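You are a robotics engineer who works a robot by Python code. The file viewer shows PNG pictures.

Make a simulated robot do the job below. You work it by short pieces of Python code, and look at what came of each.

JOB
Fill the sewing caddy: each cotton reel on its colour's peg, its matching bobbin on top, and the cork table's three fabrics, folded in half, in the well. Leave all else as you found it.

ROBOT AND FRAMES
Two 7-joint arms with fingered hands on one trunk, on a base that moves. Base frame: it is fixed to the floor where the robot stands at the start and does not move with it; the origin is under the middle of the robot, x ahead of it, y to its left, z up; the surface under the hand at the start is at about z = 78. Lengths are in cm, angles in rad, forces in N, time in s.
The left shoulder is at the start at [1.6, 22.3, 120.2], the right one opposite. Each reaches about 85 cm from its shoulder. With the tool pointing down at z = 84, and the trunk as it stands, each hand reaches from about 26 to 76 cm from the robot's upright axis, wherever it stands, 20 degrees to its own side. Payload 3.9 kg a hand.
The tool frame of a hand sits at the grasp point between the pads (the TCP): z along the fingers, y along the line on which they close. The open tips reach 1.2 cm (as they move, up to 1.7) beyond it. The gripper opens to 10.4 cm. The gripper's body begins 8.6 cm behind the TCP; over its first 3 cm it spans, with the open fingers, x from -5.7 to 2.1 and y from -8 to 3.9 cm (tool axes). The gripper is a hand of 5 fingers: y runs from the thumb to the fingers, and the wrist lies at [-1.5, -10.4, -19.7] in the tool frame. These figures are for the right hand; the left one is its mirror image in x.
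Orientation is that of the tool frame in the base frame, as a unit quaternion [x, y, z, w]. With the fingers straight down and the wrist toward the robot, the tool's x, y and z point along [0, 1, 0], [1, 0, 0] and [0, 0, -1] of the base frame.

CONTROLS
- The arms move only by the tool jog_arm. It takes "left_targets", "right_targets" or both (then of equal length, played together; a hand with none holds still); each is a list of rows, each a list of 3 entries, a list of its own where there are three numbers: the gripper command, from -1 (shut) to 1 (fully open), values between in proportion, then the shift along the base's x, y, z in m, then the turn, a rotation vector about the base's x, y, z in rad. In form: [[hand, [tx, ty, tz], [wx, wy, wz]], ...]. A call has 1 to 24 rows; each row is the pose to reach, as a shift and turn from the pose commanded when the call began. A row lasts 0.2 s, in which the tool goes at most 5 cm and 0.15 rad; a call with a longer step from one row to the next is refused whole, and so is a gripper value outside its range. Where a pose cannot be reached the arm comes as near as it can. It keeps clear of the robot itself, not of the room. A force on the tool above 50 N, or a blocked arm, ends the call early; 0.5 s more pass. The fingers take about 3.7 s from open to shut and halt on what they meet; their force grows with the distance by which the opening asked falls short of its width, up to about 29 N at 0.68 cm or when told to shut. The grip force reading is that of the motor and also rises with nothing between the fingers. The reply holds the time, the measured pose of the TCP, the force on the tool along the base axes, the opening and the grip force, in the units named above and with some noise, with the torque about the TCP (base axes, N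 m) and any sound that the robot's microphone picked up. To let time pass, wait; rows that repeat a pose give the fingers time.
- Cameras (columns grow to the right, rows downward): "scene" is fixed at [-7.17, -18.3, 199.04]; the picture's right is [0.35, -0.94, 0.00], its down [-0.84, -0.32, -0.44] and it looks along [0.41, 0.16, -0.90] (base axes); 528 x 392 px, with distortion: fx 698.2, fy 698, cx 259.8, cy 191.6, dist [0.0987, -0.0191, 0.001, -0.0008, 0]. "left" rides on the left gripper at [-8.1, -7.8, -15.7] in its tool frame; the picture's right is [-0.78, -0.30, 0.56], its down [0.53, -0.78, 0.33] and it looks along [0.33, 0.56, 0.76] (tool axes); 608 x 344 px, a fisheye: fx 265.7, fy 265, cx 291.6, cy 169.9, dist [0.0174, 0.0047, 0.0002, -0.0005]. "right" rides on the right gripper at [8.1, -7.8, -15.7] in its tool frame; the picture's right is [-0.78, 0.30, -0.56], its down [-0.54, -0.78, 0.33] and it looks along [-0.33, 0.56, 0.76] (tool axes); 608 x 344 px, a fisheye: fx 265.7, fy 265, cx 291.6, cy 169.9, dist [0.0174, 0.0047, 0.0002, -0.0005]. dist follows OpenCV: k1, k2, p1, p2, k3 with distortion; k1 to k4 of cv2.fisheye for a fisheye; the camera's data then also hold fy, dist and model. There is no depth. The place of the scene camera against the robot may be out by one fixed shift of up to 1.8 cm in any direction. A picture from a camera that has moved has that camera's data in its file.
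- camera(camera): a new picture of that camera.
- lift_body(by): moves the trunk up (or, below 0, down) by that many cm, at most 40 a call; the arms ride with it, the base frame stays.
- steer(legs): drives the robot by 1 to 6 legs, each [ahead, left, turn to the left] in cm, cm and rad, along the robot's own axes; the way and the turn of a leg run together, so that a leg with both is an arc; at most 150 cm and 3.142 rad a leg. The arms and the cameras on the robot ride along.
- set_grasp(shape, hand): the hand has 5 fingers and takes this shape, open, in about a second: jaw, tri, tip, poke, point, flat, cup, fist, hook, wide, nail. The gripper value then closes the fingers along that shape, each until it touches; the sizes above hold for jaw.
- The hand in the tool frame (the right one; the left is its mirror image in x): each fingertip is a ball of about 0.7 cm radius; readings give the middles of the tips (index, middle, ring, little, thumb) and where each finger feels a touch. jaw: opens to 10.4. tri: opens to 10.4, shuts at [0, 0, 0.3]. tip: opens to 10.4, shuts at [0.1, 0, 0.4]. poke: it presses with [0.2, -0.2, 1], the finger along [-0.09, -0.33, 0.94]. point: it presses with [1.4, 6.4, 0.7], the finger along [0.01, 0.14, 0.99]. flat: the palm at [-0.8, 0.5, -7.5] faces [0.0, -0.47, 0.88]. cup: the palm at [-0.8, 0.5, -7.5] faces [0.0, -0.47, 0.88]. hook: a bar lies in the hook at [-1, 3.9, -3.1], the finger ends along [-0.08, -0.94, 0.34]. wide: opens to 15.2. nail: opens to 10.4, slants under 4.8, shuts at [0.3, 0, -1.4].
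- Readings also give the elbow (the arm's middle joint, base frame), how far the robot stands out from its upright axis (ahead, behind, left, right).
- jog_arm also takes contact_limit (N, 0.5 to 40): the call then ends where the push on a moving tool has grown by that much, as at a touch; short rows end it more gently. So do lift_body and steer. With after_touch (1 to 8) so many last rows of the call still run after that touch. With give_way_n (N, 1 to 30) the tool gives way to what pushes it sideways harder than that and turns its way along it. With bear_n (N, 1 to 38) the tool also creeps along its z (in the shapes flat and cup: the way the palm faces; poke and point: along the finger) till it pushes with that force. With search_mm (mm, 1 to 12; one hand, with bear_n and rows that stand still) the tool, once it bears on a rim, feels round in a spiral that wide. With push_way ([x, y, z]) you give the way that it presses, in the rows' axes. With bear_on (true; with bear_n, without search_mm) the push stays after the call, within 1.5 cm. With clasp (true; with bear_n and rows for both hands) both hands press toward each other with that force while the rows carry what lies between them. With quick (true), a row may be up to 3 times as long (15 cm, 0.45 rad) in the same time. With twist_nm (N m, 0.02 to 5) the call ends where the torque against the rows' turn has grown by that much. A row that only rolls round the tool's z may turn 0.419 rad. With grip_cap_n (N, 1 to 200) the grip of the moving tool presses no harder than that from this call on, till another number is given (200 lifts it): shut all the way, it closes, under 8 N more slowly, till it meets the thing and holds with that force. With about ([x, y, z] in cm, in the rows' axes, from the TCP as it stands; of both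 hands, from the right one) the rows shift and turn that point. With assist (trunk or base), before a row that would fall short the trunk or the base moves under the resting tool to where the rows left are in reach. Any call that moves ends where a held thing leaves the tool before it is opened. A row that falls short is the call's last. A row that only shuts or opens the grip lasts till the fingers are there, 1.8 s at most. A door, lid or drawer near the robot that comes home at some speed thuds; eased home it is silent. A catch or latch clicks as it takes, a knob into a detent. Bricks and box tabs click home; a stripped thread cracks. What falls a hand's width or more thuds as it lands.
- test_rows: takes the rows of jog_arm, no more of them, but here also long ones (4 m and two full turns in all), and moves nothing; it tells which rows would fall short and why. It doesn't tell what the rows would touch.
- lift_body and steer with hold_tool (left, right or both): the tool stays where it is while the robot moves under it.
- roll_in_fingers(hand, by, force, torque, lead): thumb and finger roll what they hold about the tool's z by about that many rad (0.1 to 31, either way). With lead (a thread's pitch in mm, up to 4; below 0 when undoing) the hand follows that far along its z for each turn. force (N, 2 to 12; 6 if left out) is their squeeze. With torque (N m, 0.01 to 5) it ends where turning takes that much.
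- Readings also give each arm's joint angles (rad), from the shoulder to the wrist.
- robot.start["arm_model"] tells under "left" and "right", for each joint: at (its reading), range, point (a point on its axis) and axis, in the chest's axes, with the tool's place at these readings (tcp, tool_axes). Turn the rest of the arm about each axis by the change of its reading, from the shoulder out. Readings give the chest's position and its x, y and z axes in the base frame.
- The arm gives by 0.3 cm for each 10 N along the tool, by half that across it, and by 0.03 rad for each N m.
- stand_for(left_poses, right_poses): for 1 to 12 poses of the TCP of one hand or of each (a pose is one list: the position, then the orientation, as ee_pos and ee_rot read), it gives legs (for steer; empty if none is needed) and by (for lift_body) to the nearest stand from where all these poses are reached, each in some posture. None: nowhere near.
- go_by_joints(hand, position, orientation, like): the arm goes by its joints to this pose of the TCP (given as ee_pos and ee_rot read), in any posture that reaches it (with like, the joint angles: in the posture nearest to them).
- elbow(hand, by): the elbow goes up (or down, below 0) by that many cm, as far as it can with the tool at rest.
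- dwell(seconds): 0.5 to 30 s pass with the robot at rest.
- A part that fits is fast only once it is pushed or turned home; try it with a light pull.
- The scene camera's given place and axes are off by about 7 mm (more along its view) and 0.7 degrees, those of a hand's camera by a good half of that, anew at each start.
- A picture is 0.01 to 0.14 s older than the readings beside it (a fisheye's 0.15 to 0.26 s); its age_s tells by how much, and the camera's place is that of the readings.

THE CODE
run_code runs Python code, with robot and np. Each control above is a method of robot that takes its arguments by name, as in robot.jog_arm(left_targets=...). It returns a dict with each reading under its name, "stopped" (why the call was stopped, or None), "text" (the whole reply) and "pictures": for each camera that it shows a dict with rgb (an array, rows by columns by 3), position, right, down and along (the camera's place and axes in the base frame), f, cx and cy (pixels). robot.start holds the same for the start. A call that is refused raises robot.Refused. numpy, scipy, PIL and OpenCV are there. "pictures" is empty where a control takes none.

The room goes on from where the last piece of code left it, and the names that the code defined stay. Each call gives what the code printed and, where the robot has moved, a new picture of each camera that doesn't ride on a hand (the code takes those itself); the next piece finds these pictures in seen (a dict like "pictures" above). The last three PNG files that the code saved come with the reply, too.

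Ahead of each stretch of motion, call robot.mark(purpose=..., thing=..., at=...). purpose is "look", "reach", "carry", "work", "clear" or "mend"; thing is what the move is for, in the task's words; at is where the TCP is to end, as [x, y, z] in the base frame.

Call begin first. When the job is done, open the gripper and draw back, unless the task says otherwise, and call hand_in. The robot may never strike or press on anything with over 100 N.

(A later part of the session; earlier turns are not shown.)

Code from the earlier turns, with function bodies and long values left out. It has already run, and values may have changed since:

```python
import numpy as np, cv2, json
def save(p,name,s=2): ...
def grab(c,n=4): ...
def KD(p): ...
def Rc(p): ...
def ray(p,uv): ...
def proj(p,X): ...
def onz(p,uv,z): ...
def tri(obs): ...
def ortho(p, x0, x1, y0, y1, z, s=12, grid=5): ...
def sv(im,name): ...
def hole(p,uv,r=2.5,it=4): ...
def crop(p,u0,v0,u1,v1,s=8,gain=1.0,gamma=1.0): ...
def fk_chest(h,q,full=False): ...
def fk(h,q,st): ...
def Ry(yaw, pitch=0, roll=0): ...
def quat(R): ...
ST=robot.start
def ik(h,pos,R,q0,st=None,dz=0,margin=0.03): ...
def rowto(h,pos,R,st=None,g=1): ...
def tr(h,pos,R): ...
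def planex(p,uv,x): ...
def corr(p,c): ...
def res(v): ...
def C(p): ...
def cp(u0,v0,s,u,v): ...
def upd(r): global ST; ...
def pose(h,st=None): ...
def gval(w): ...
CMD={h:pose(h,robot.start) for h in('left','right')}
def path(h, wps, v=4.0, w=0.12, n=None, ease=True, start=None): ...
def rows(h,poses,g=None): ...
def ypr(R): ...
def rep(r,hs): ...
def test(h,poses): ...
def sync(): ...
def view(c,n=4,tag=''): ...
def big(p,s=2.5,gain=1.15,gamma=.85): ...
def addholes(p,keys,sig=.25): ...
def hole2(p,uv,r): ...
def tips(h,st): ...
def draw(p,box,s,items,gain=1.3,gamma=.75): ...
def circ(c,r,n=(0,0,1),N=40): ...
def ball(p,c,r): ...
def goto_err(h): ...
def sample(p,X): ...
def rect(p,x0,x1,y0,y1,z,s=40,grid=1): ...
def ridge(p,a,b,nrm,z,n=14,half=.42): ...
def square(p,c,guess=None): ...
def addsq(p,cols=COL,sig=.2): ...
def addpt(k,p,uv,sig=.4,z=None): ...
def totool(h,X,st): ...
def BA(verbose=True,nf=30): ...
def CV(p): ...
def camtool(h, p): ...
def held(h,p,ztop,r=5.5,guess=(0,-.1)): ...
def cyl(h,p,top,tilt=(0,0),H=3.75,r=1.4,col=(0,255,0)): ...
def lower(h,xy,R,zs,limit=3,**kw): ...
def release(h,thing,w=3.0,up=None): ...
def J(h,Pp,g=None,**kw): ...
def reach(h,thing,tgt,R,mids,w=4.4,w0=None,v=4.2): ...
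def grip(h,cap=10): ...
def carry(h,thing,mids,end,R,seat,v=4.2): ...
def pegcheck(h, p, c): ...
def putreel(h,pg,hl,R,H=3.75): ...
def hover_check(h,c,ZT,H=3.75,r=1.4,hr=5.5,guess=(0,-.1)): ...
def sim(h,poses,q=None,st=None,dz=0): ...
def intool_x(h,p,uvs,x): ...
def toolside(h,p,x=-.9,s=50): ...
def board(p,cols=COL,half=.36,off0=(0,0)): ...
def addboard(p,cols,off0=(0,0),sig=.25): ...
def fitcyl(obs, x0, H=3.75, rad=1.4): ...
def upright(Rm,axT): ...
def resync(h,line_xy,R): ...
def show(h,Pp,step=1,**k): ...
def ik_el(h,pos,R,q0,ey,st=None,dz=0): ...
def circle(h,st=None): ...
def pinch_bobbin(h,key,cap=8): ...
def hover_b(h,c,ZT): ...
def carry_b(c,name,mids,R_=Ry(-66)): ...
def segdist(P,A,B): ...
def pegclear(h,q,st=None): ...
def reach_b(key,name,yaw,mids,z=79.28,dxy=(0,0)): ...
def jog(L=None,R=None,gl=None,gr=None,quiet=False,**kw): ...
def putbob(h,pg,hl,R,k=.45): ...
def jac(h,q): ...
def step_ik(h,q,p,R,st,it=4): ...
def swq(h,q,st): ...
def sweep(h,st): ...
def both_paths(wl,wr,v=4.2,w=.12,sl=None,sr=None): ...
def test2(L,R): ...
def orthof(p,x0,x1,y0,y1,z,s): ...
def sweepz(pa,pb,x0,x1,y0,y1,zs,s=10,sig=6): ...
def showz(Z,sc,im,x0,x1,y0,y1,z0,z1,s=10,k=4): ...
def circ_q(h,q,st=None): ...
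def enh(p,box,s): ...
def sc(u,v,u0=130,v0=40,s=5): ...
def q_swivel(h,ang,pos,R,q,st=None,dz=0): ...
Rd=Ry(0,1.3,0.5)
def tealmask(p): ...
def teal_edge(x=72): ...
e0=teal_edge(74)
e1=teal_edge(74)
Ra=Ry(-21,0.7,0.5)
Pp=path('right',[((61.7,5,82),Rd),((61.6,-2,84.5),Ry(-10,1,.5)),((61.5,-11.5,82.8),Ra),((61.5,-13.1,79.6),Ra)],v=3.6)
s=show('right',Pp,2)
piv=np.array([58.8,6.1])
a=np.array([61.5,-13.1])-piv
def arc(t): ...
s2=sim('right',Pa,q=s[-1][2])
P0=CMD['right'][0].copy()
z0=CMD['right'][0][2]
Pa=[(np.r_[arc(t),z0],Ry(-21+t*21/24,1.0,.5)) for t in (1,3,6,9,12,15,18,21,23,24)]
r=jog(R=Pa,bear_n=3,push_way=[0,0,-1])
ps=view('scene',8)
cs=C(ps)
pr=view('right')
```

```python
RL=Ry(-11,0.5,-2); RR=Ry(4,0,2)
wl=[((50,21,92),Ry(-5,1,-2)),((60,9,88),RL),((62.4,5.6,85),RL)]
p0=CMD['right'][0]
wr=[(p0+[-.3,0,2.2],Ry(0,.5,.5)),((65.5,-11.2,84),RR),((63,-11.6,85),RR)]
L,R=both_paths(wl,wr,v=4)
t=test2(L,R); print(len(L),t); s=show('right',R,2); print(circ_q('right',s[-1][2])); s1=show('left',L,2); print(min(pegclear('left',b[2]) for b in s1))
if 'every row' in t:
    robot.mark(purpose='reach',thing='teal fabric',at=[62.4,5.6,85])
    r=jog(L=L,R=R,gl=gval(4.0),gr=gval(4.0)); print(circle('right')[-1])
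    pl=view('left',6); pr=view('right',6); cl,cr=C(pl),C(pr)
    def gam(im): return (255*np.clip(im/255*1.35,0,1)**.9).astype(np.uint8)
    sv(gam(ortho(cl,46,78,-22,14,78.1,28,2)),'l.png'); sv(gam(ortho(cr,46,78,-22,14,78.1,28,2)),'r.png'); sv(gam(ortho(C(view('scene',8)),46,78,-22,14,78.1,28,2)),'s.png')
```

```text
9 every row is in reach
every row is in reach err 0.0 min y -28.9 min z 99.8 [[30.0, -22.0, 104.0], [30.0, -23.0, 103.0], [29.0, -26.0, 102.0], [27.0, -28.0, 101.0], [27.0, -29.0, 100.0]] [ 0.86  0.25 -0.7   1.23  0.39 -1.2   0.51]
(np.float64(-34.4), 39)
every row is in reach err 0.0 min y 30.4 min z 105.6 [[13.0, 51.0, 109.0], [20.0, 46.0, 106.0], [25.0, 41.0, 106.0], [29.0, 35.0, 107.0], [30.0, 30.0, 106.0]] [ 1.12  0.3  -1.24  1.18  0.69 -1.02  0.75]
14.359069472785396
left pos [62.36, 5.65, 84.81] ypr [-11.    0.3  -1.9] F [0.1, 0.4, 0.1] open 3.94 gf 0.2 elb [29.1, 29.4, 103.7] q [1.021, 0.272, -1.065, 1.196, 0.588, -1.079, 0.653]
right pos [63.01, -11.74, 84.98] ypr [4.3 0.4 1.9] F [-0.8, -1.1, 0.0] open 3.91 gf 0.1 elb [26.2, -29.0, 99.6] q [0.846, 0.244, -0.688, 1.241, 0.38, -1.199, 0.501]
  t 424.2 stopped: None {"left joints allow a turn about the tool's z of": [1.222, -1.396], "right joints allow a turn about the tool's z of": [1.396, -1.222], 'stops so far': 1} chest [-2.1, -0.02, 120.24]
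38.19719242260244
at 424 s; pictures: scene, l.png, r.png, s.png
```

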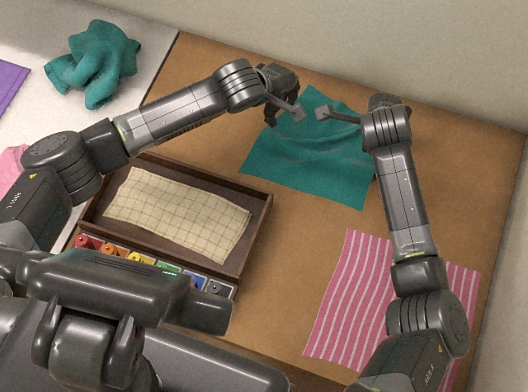

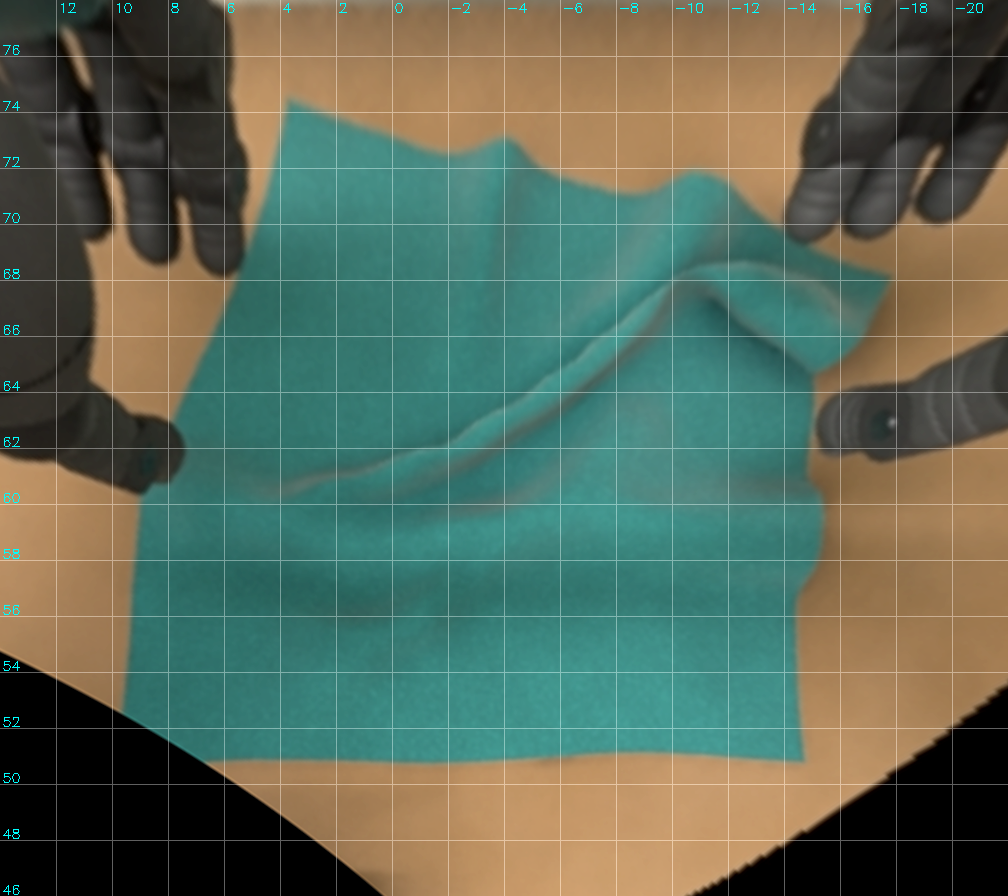

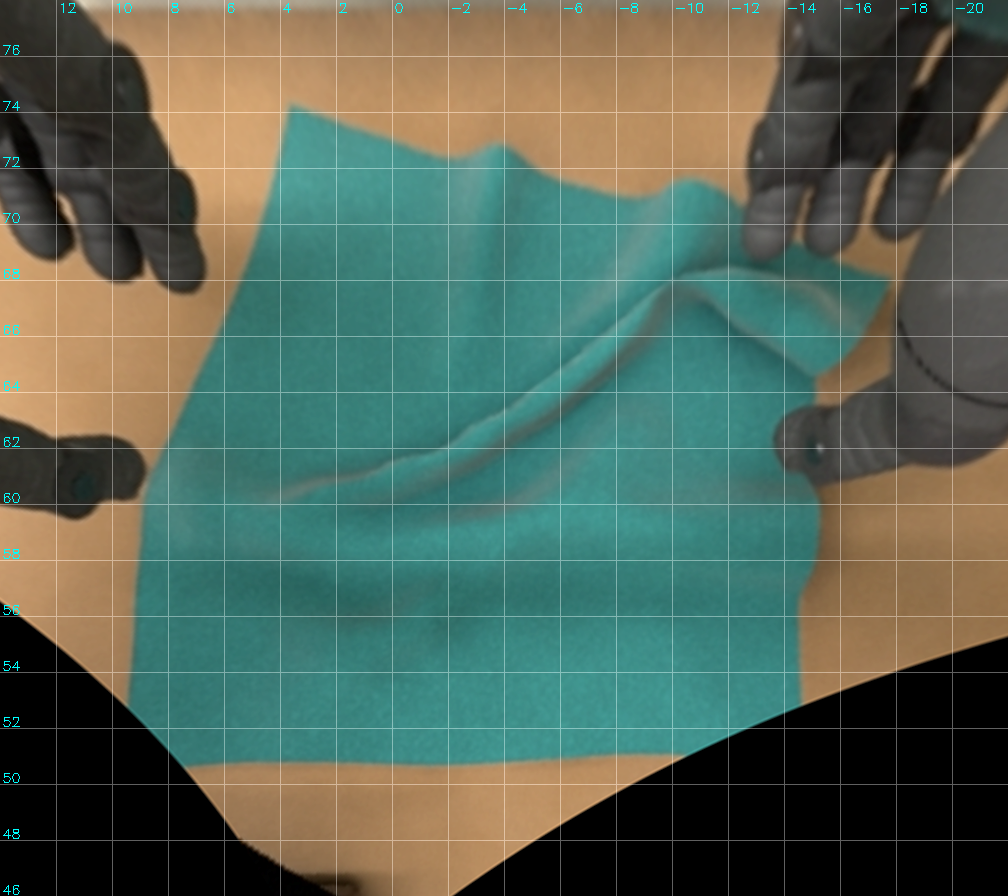

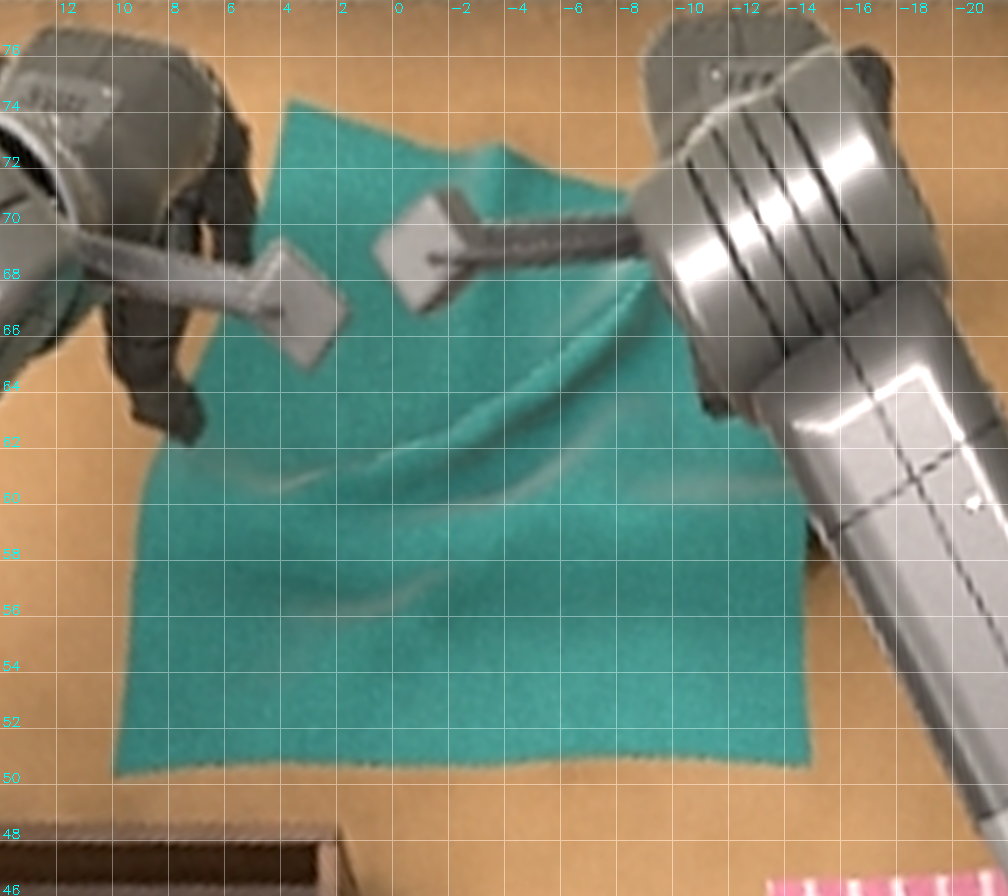

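```python
def pinch2(PL,RL,PR,RR,op,bear=3,cap=15,hs=('left','right')):
    # hands already just over the cloth; press, then close with the fingers standing still
    Ps=dict(left=(np.array(PL,float),RL),right=(np.array(PR,float),RR))
    kw=dict(bear_n=bear,push_way=[0,0,-1])
    a={('L' if h=='left' else 'R'):[CMD[h]]*5 for h in hs}
    r=jog(**a,**kw,bear_on=True,quiet=True)
    print('pressed',[(h,r[h+'_ee_pos'],r[h+'_force'],r.get(h+'_touch')) for h in hs])
    ops=np.linspace(op,0.6,8)[1:]; a={}
    for h in hs:
        p0=CMD[h][0].copy(); Rh=Ps[h][1]; d=Rh[:,1].copy(); d[2]=0
        Pp=[(p0,Rh)]+[(p0+d*(op-o)/2,Rh) for o in ops]; Pp+=[Pp[-1]]*2
        a['L' if h=='left' else 'R']=Pp; a['g'+h[0]]=[gval(op)]+[gval(o) for o in ops]+[-1,-1]
    r=jog(**a,**kw,grip_cap_n=cap)
    for h in hs: print(h,r[h+'_fingertips'],r.get(h+'_touch'))
    return r
RL=Ry(-16,0.6,-1.5); RR=Ry(3,0.4,1.5)
PL=np.array([62.3,5.1,79.75]); PR=np.array([62.5,-11.7,79.6])
L,R=both_paths([(PL+[0,0,2],RL),(PL,RL)],[(PR+[0,0,2],RR),(PR,RR)],v=2)
dl=RL[:,1]*1.6; dr=RR[:,1]*1.6
t=test2(L+[(PL+dl,RL)],R+[(PR+dr,RR)]); print(t)
if 'every row' in t:
    robot.mark(purpose='reach',thing='teal fabric',at=[64,4.6,79.3])
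    r=jog(L=L,R=R,gl=gval(3.7),gr=gval(3.7)); print(circle('right')[-1])
    r=pinch2(PL,RL,PR,RR,3.7)
    pl=view('left',6); pr=view('right',6); cl,cr=C(pl),C(pr)
    sv(big(pl,2,1.4),'l.png'); sv(big(pr,2,1.4),'r.png'); sv(gam(ortho(C(view('scene',8)),46,78,-22,14,78.1,28,2)),'s.png')
```

```text
every row is in reach
left pos [62.17, 5.17, 79.61] ypr [-15.6   0.4  -1.2] F [0.0, 0.3, 0.4] open 3.69 gf 0.0 elb [28.3, 28.2, 102.0] q [0.967, 0.236, -1.089, 1.075, 0.593, -0.934, 0.546]
right pos [62.48, -11.81, 79.52] ypr [3.3 0.9 1.6] F [-1.0, -0.8, 0.4] open 3.75 gf 0.0 elb [24.8, -28.4, 97.8] q [0.777, 0.227, -0.705, 1.164, 0.316, -1.073, 0.529]
  t 425.5 stopped: None {"left joints allow a turn about the tool's z of": [0.873, -1.222], "right joints allow a turn about the tool's z of": [1.222, -1.222], 'stops so far': 1} chest [-2.12, -0.02, 120.24]
37.9705967624301
pressed [('left', [62.27, 5.16, 79.29], [0.4, 0.3, 2.8], None), ('right', [62.46, -11.8, 79.21], [-0.9, -0.7, 2.4], None)]
left pos [62.74, 5.0, 79.24] ypr [-15.7   1.   -1.6] F [1.4, -0.5, 2.3] open 1.71 gf 15.7 elb [28.4, 27.6, 102.0] q [0.969, 0.218, -1.082, 1.031, 0.6, -0.901, 0.527]
right pos [63.03, -11.71, 79.09] ypr [2.7 0.4 1.4] F [0.6, -1.0, 1.8] open 2.05 gf 12.0 elb [25.3, -27.7, 98.1] q [0.794, 0.206, -0.705, 1.11, 0.312, -1.056, 0.524]
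  t 428.3 stopped: stopped in row 5 (left hand): the held thing left the tool; the commanded pose is now the measured one {"left joints allow a turn about the tool's z of": [0.873, -1.222], "right joints allow a turn about the tool's z of": [1.222, -1.047], 'stops so far': 1, 'stopped in row 5 (left hand)': 'the held thing left the tool; the commanded pose is now the measured one'} chest [-2.17, -0.02, 120.24]
left [[-0.57, 1.14, 0.23], [1.07, 1.84, 0.31], [2.84, 1.29, 0.04], [4.29, 1.47, -1.3], [-0.07, -0.67, -0.01]] None
right [[0.55, 1.3, 0.23], [-1.08, 1.84, 0.29], [-2.76, 1.59, -0.06], [-4.29, 1.73, -1.18], [0.13, -0.68, 0.0]] None
at 429 s; pictures: scene, l.png, r.png, s.png
```

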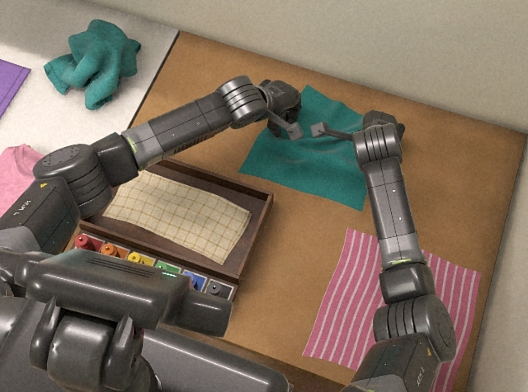

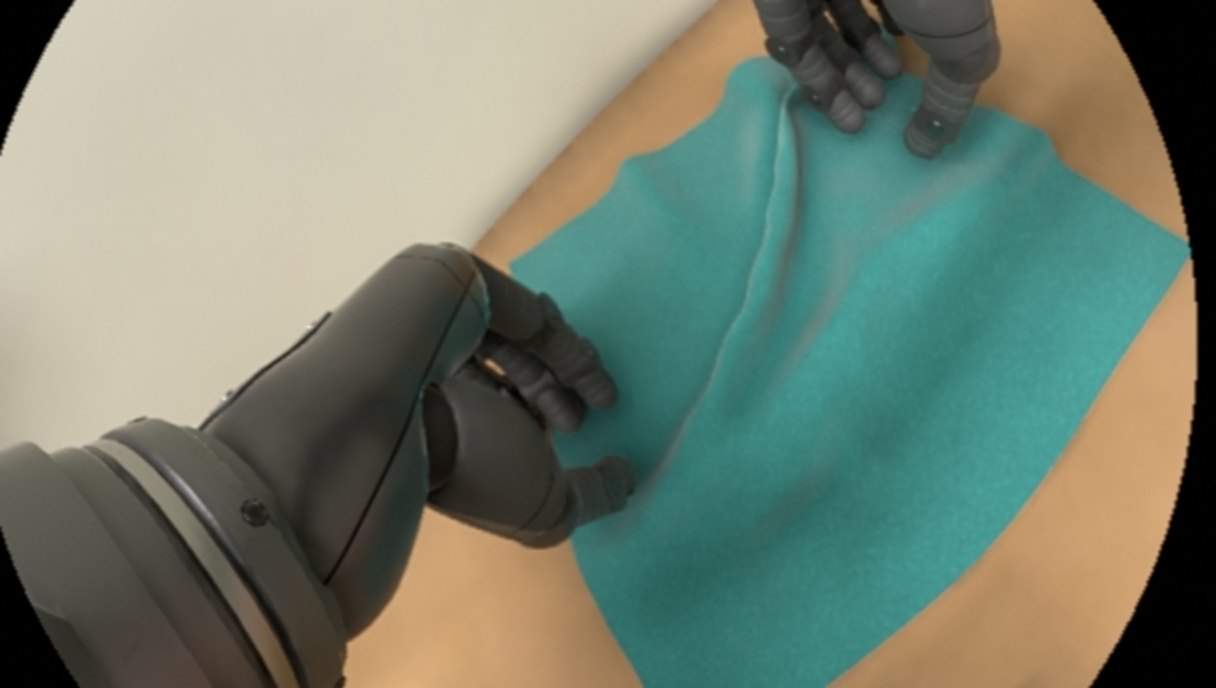

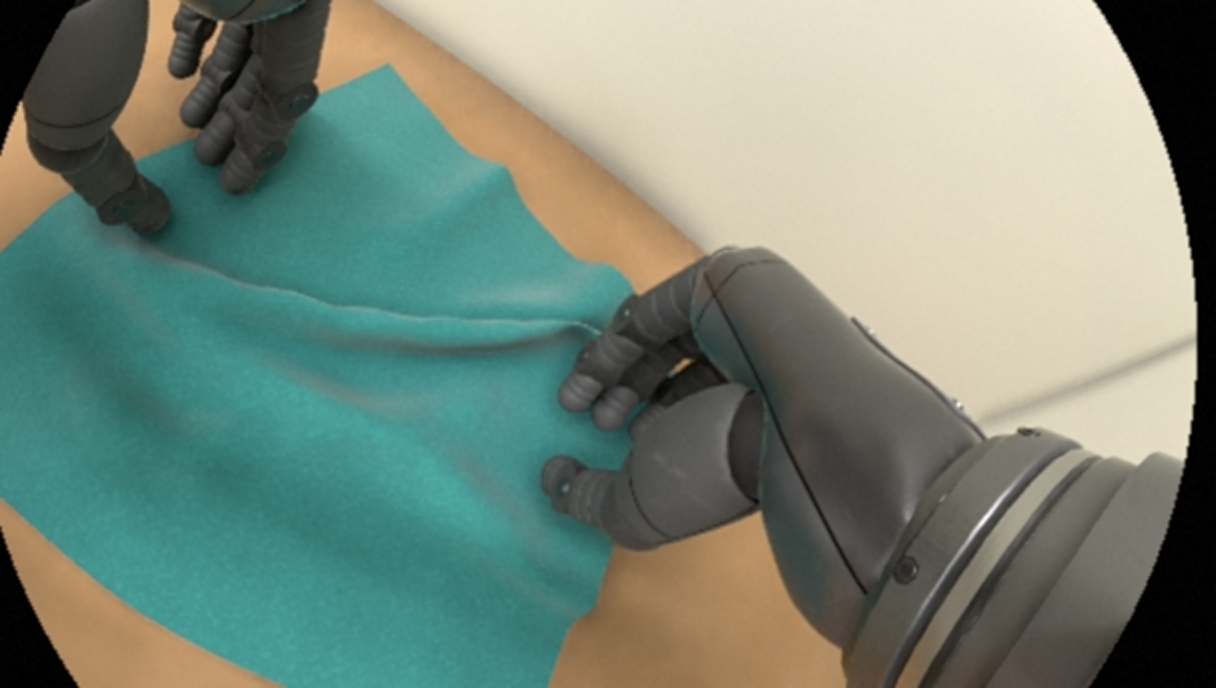

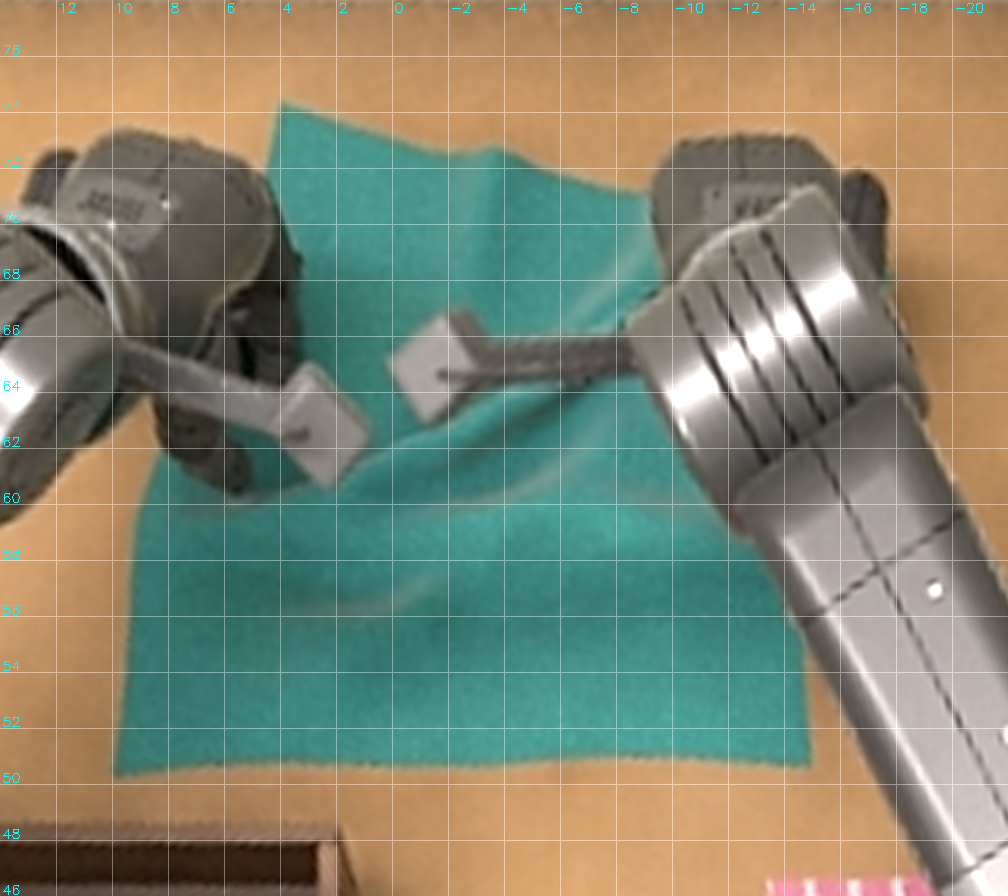

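```python
RL=Ry(-17,5,-1.2); RR=Ry(3.5,5,1.2)
PL=np.array([62.25,5.1,79.95]); PR=np.array([62.5,-11.7,79.8])
a,b=CMD['left'][0],CMD['right'][0]
L=[(a+[0,0,.7],Ry(-16,2,-1.4)),(PL+[0,0,.7],RL),(PL+[0,0,.7],RL),(PL+[0,0,.5],RL),(PL,RL)]
R=[(b+[0,0,.7],Ry(3,2,1.4)),(PR+[0,0,.7],RR),(PR+[0,0,.7],RR),(PR+[0,0,.5],RR),(PR,RR)]
t=test2(L,R); print(t)
robot.mark(purpose='mend',thing='teal fabric',at=[62.25,5.1,79.5])
gs=[gval(o) for o in (2.0,2.8,3.5,3.8,3.8)]
r=jog(L=L,R=R,gl=gs,gr=gs)
r=jog(L=[CMD['left']]*5,R=[CMD['right']]*5,bear_n=3,push_way=[0,0,-1],bear_on=True)
for h in ('left','right'): print(h,r.get(h+'_touch'),tips(h,ST).round(2).tolist(),r[h+'_fingertips'])
pl=view('left',6); pr=view('right',6); cl,cr=C(pl),C(pr)
sv(big(pl,2,1.4),'l.png'); sv(big(pr,2,1.4),'r.png'); print(circle('right')[-1])
```

```text
every row is in reach
left pos [62.27, 5.1, 79.89] ypr [-17.    5.   -1.3] F [0.2, 0.3, 0.2] open 3.84 gf 0.0 elb [27.4, 29.3, 101.2] q [0.929, 0.271, -1.079, 1.145, 0.529, -0.871, 0.572]
right pos [62.46, -11.71, 79.78] ypr [3.5 4.9 1.1] F [-1.0, -0.7, 0.0] open 3.78 gf 0.0 elb [23.8, -28.9, 96.9] q [0.735, 0.243, -0.705, 1.229, 0.251, -1.03, 0.565]
  t 431.1 stopped: None {"left joints allow a turn about the tool's z of": [1.047, -1.396], "right joints allow a turn about the tool's z of": [1.396, -1.396], 'stops so far': 1} chest [-2.12, -0.02, 120.23]
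left pos [62.27, 5.08, 79.51] ypr [-17.    4.9  -1.2] F [0.0, 0.9, 3.7] open 3.94 gf 0.0 elb [27.4, 29.1, 101.1] q [0.925, 0.262, -1.079, 1.126, 0.531, -0.859, 0.565]
right pos [62.44, -11.71, 79.38] ypr [3.5 4.8 1.2] F [-1.5, -1.0, 4.1] open 3.88 gf 0.2 elb [23.8, -28.8, 96.9] q [0.735, 0.239, -0.705, 1.211, 0.251, -1.018, 0.562]
  t 432.6 stopped: None {'left_mean force': [0.0, 0.6, 1.54], 'left_still pressing with': 3, 'right_mean force': [-1.04, -0.83, 1.69], 'right_still pressing with': 3, "left joints allow a turn about the tool's z of": [1.047, -1.396], "right joints allow a turn about the tool's z of": [1.396, -1.222], 'stops so far': 1} chest [-2.25, -0.01, 120.24]
left None [[64.56, 3.71, 79.36], [65.11, 5.33, 79.31], [65.64, 7.02, 79.69], [66.08, 8.39, 80.85], [59.79, 5.82, 78.94]] [[-0.63, 2.57, 0.39], [1.08, 2.62, 0.4], [2.84, 2.66, -0.01], [4.25, 2.79, -1.2], [-0.01, -2.63, 0.35]]
right None [[64.95, -10.97, 79.22], [65.08, -12.62, 79.25], [65.21, -14.22, 79.53], [65.45, -15.89, 80.75], [59.82, -11.86, 78.84]] [[0.58, 2.53, 0.39], [-1.08, 2.56, 0.32], [-2.68, 2.61, 0.01], [-4.33, 2.85, -1.23], [0.0, -2.66, 0.32]]
37.78482124537717
at 433 s; pictures: scene, l.png, r.png
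```

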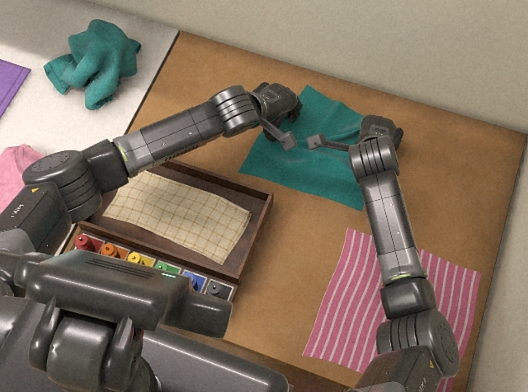

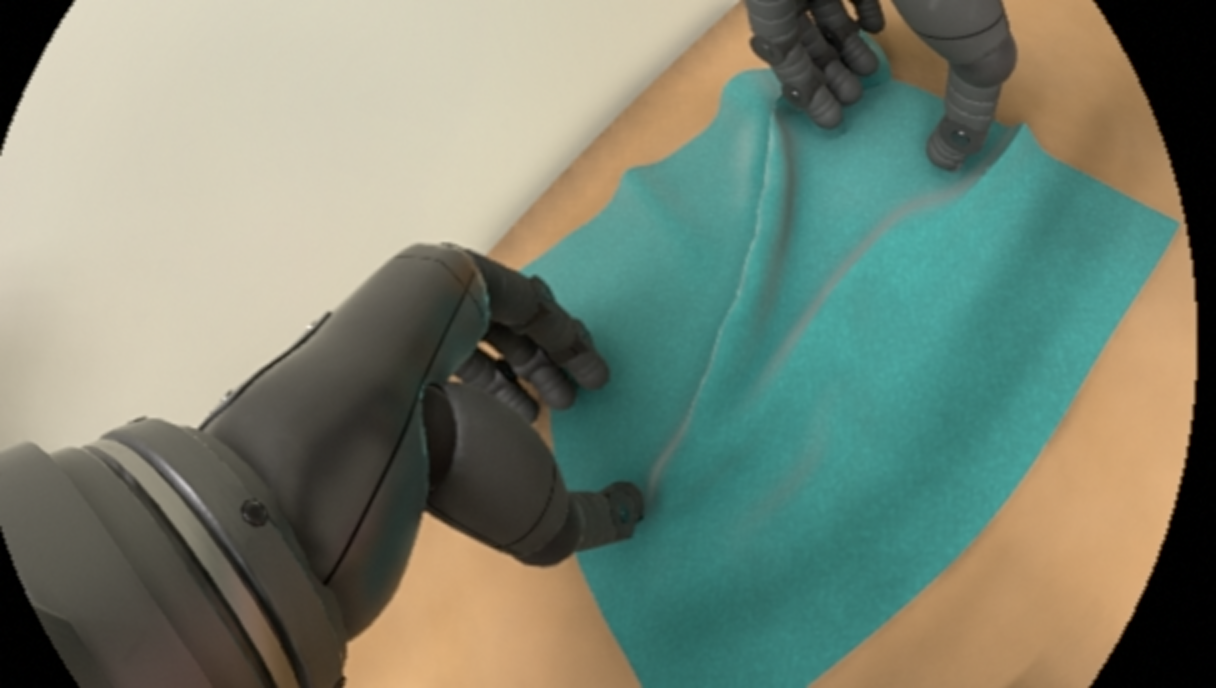

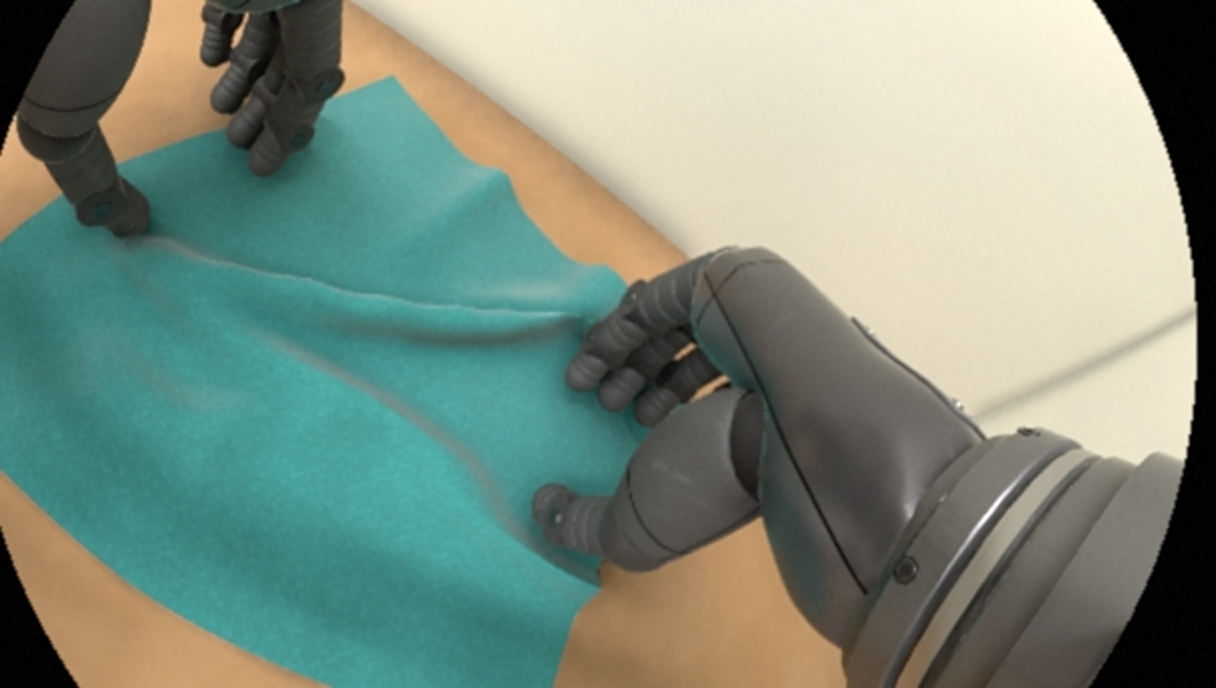

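```python
def gather(hs,op0,op1,n,extra=0.06,shut=False,bear=3,cap=15):
    ops=np.linspace(op0,op1,n+1)[1:]; a={}
    for h in hs:
        p0,Rh=CMD[h]; d=Rh[:,1].copy(); sp=d[2]; d[2]=0
        Pp=[(p0+d*(op0-o)/2+[0,0,-(op0-o)/2*sp-extra*(i+1)/n],Rh) for i,o in enumerate(ops)]; g=[gval(o) for o in ops]
        if shut: Pp+=[Pp[-1]]*2; g+=[-1,-1]
        a['L' if h=='left' else 'R']=Pp; a['g'+h[0]]=g
    r=jog(**a,bear_n=bear,push_way=[0,0,-1],grip_cap_n=cap,**({} if shut else dict(bear_on=True)))
    for h in hs: print(h,r[h+'_fingertips'],r.get(h+'_touch'),tips(h,ST).round(2)[[0,1,4]].tolist())
    return r
robot.mark(purpose='work',thing='teal fabric',at=[63.9,4.6,79.3])
r=gather(('left','right'),3.8,1.6,5)
pl=view('left',6); pr=view('right',6); cl,cr=C(pl),C(pr)
sv(big(pl,2,1.4),'l.png'); sv(big(pr,2,1.4),'r.png'); sv(gam(ortho(C(view('scene',8)),46,78,-22,14,78.1,28,2)),'s.png')
```

```text
left pos [63.29, 4.74, 79.44] ypr [-17.    4.7  -1.3] F [-0.1, 0.2, 1.9] open 2.45 gf 0.1 elb [28.0, 28.1, 101.5] q [0.948, 0.23, -1.077, 1.058, 0.552, -0.84, 0.534]
right pos [63.54, -11.65, 79.0] ypr [3.5 4.8 1.2] F [-0.7, -0.6, 0.4] open 1.49 gf 6.4 elb [24.5, -28.1, 97.4] q [0.761, 0.216, -0.705, 1.14, 0.257, -0.984, 0.546]
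  t 434.2 stopped: None {'left_still pressing with': 3, 'right_still pressing with': 3, "left joints allow a turn about the tool's z of": [0.873, -1.396], "right joints allow a turn about the tool's z of": [1.222, -1.222], 'stops so far': 1} chest [-2.19, -0.01, 120.23]
left [[-0.52, 1.55, 0.27], [1.19, 1.51, 0.42], [2.73, 1.45, -0.01], [4.29, 1.54, -1.21], [-0.02, -2.18, 0.16]] None [[64.63, 3.78, 79.31], [65.11, 5.42, 79.12], [61.22, 5.35, 79.1]]
right [[0.59, 0.97, 0.21], [-1.13, 1.45, 0.32], [-2.69, 1.24, 0.04], [-4.24, 1.35, -1.14], [0.1, -0.46, 0.07]] None [[64.48, -11.0, 78.88], [65.08, -12.68, 78.78], [63.08, -11.58, 78.89]]
at 435 s; pictures: scene, l.png, r.png, s.png
```

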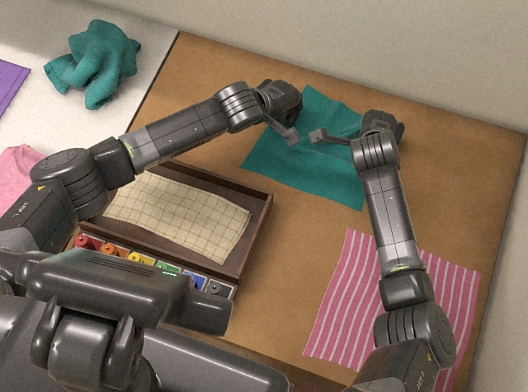

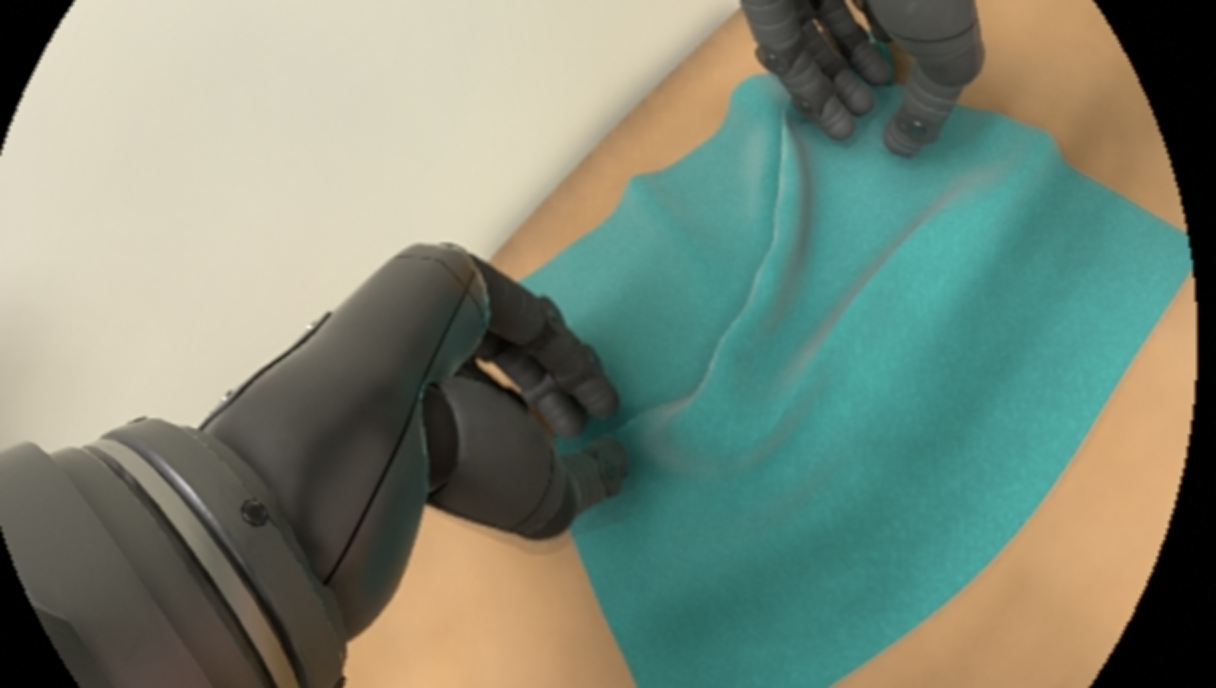

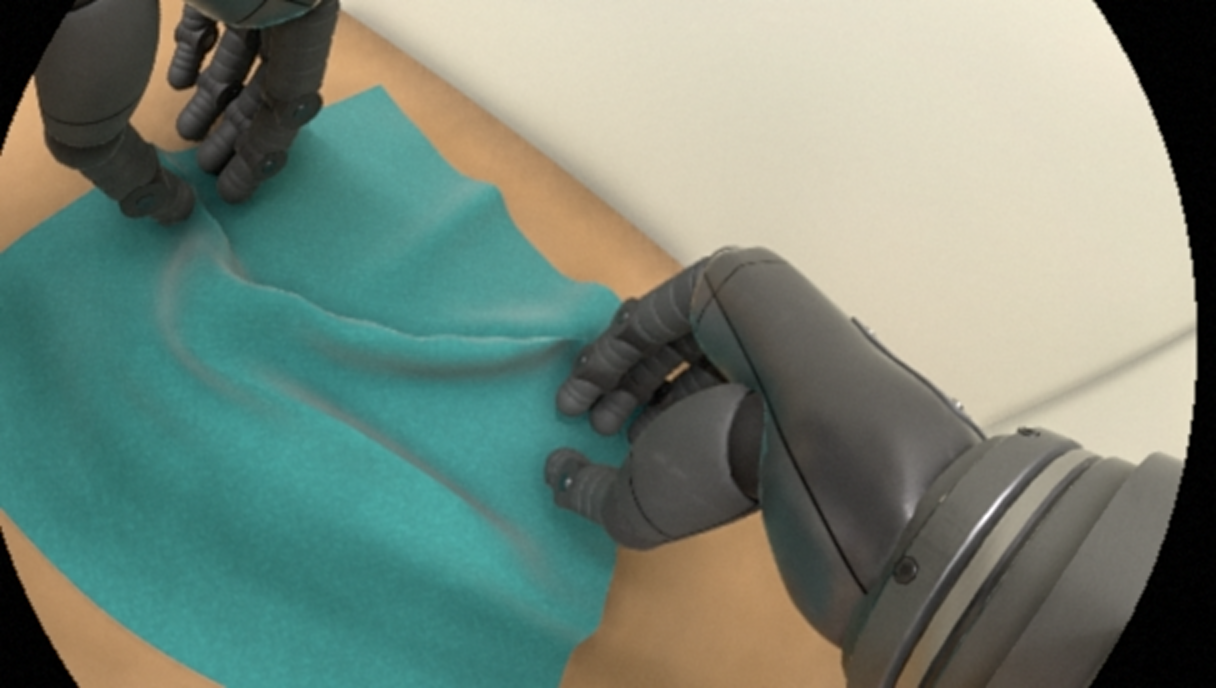

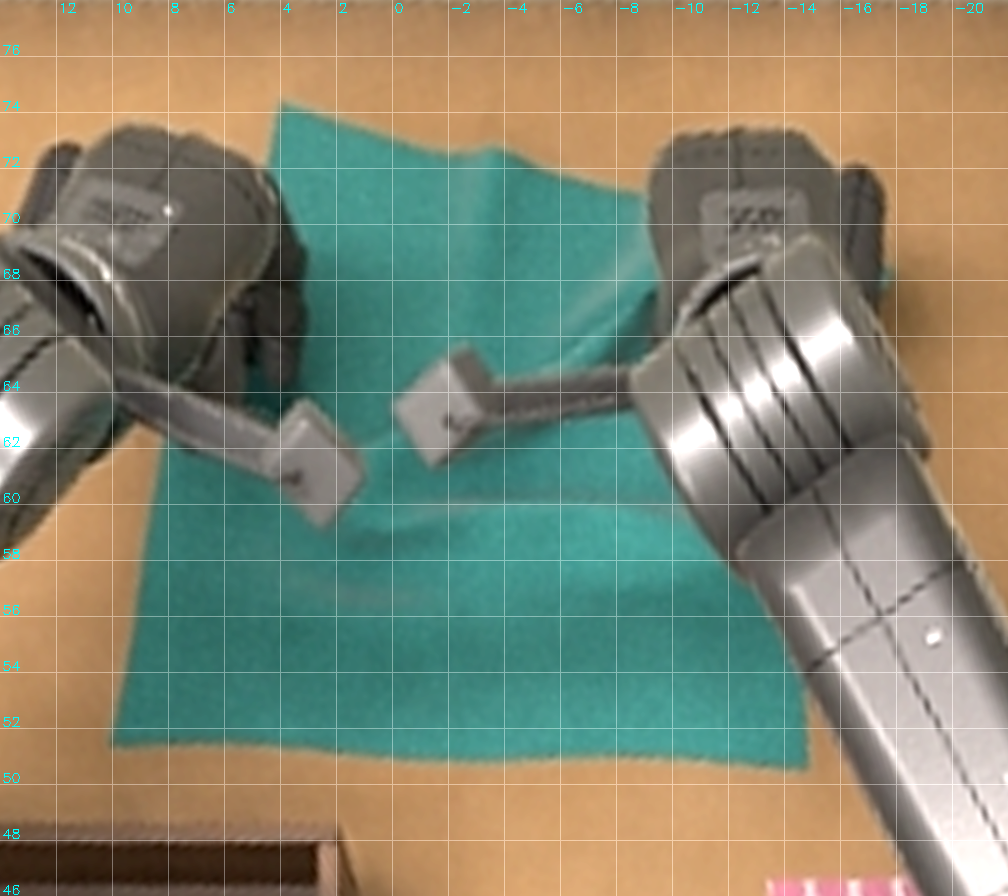

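```python
def tcp_for_thumb(th,Rh,op): return np.array(th,float)-Rh@np.array([0,-(op/2+.73),.33])
RL=Ry(-17,8,-1.2); RR=Ry(3.5,8,1.2); op=3.3
PL=tcp_for_thumb([61.0,5.42,79.3],RL,op); PR=tcp_for_thumb([59.65,-11.85,79.2],RR,op)
a,b=CMD['left'][0],CMD['right'][0]
L=[(a+[0,0,.5],Ry(-17,6,-1.2)),(PL+[0,0,.2],RL),(PL+[0,0,.2],RL),(PL+[0,0,.1],RL),(PL,RL)]
R=[(b+[0,0,1.0],Ry(3.5,6,1.2)),((b+PR)/2+[0,0,1.3],RR),(PR+[0,0,1.0],RR),(PR+[0,0,.6],RR),(PR,RR)]
dl=RL[:,1]*[1,1,0]; dr=RR[:,1]*[1,1,0]
t=test2(L+[(PL+dl*2.7,RL)],R+[(PR+dr*3.7,RR)]); print(t)
robot.mark(purpose='mend',thing='teal fabric',at=(PR+dr*3.7).round(1).tolist())
r=jog(L=L,R=R,gl=[gval(o) for o in (2.6,3.0,3.3,3.3,3.3)],gr=[gval(o) for o in (2.0,2.7,3.3,3.3,3.3)],quiet=True)
r=jog(L=[CMD['left']]*5,R=[CMD['right']]*5,bear_n=3,push_way=[0,0,-1],bear_on=True)
for h in ('left','right'): print(h,r.get(h+'_touch'),tips(h,ST).round(2)[[0,1,4]].tolist())
a,b=CMD['left'][0],CMD['right'][0]; u=[.08,.25,.45,.65,.85,1]
r=jog(L=[(a+dl*2.7*k,RL) for k in u],R=[(b+dr*3.7*k,RR) for k in u],bear_n=3,push_way=[0,0,-1],bear_on=True)
for h in ('left','right'): print(h,r.get(h+'_touch'),tips(h,ST).round(2)[[0,1,4]].tolist())
pl=view('left',6); pr=view('right',6); cl,cr=C(pl),C(pr)
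sv(big(pl,2,1.4),'l.png'); sv(big(pr,2,1.4),'r.png'); sv(gam(ortho(C(view('scene',8)),46,78,-22,14,78.1,28,2)),'s.png')
```

```text
every row is in reach
left pos [63.16, 4.78, 79.63] ypr [-17.    7.9  -1. ] F [-0.5, 0.5, 2.7] open 3.19 gf 0.0 elb [27.3, 28.9, 100.8] q [0.916, 0.255, -1.07, 1.114, 0.48, -0.808, 0.583]
right pos [61.95, -11.7, 79.54] ypr [3.7 7.7 1.2] F [-1.6, -1.1, 3.5] open 3.13 gf 0.1 elb [22.7, -29.3, 96.0] q [0.689, 0.255, -0.698, 1.276, 0.199, -0.993, 0.592]
  t 438.3 stopped: None {'left_mean force': [-0.37, 0.55, 2.43], 'left_still pressing with': 3, 'left_touch': [None, None, None, None, [-0.36, -2.79, 1.16]], 'right_mean force': [-1.22, -0.96, 1.54], 'right_still pressing with': 3, "left joints allow a turn about the tool's z of": [1.047, -1.396], "right joints allow a turn about the tool's z of": [1.571, -1.396], 'stops so far': 1} chest [-2.24, -0.01, 120.24]
left [None, None, None, None, [-0.36, -2.79, 1.16]] [[65.27, 3.47, 79.55], [65.77, 5.11, 79.51], [60.87, 5.44, 79.03]]
right None [[64.25, -10.94, 79.42], [64.48, -12.77, 79.56], [59.62, -11.78, 79.0]]
left pos [65.79, 4.04, 79.65] ypr [-17.    7.9  -1. ] F [-0.7, 0.4, 1.7] open 3.1 gf 0.2 elb [28.7, 26.3, 102.0] q [0.97, 0.175, -1.066, 0.937, 0.534, -0.747, 0.506]
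right pos [65.67, -11.51, 79.45] ypr [3.6 8.2 1.4] F [-0.9, -0.7, 0.6] open 2.45 gf 0.6 elb [25.1, -27.3, 97.8] q [0.784, 0.192, -0.695, 1.072, 0.229, -0.899, 0.541]
  t 440.1 stopped: None {'left_still pressing with': 3, 'right_still pressing with': 3, "left joints allow a turn about the tool's z of": [0.698, -1.222], "right joints allow a turn about the tool's z of": [1.222, -1.047], 'stops so far': 1} chest [-2.13, -0.02, 120.23]
left None [[67.9, 2.73, 79.57], [68.4, 4.37, 79.53], [63.65, 4.73, 79.05]]
right None [[67.48, -10.84, 79.33], [67.71, -12.52, 79.41], [63.75, -11.66, 78.88]]
at 441 s; pictures: scene, l.png, r.png, s.png
```

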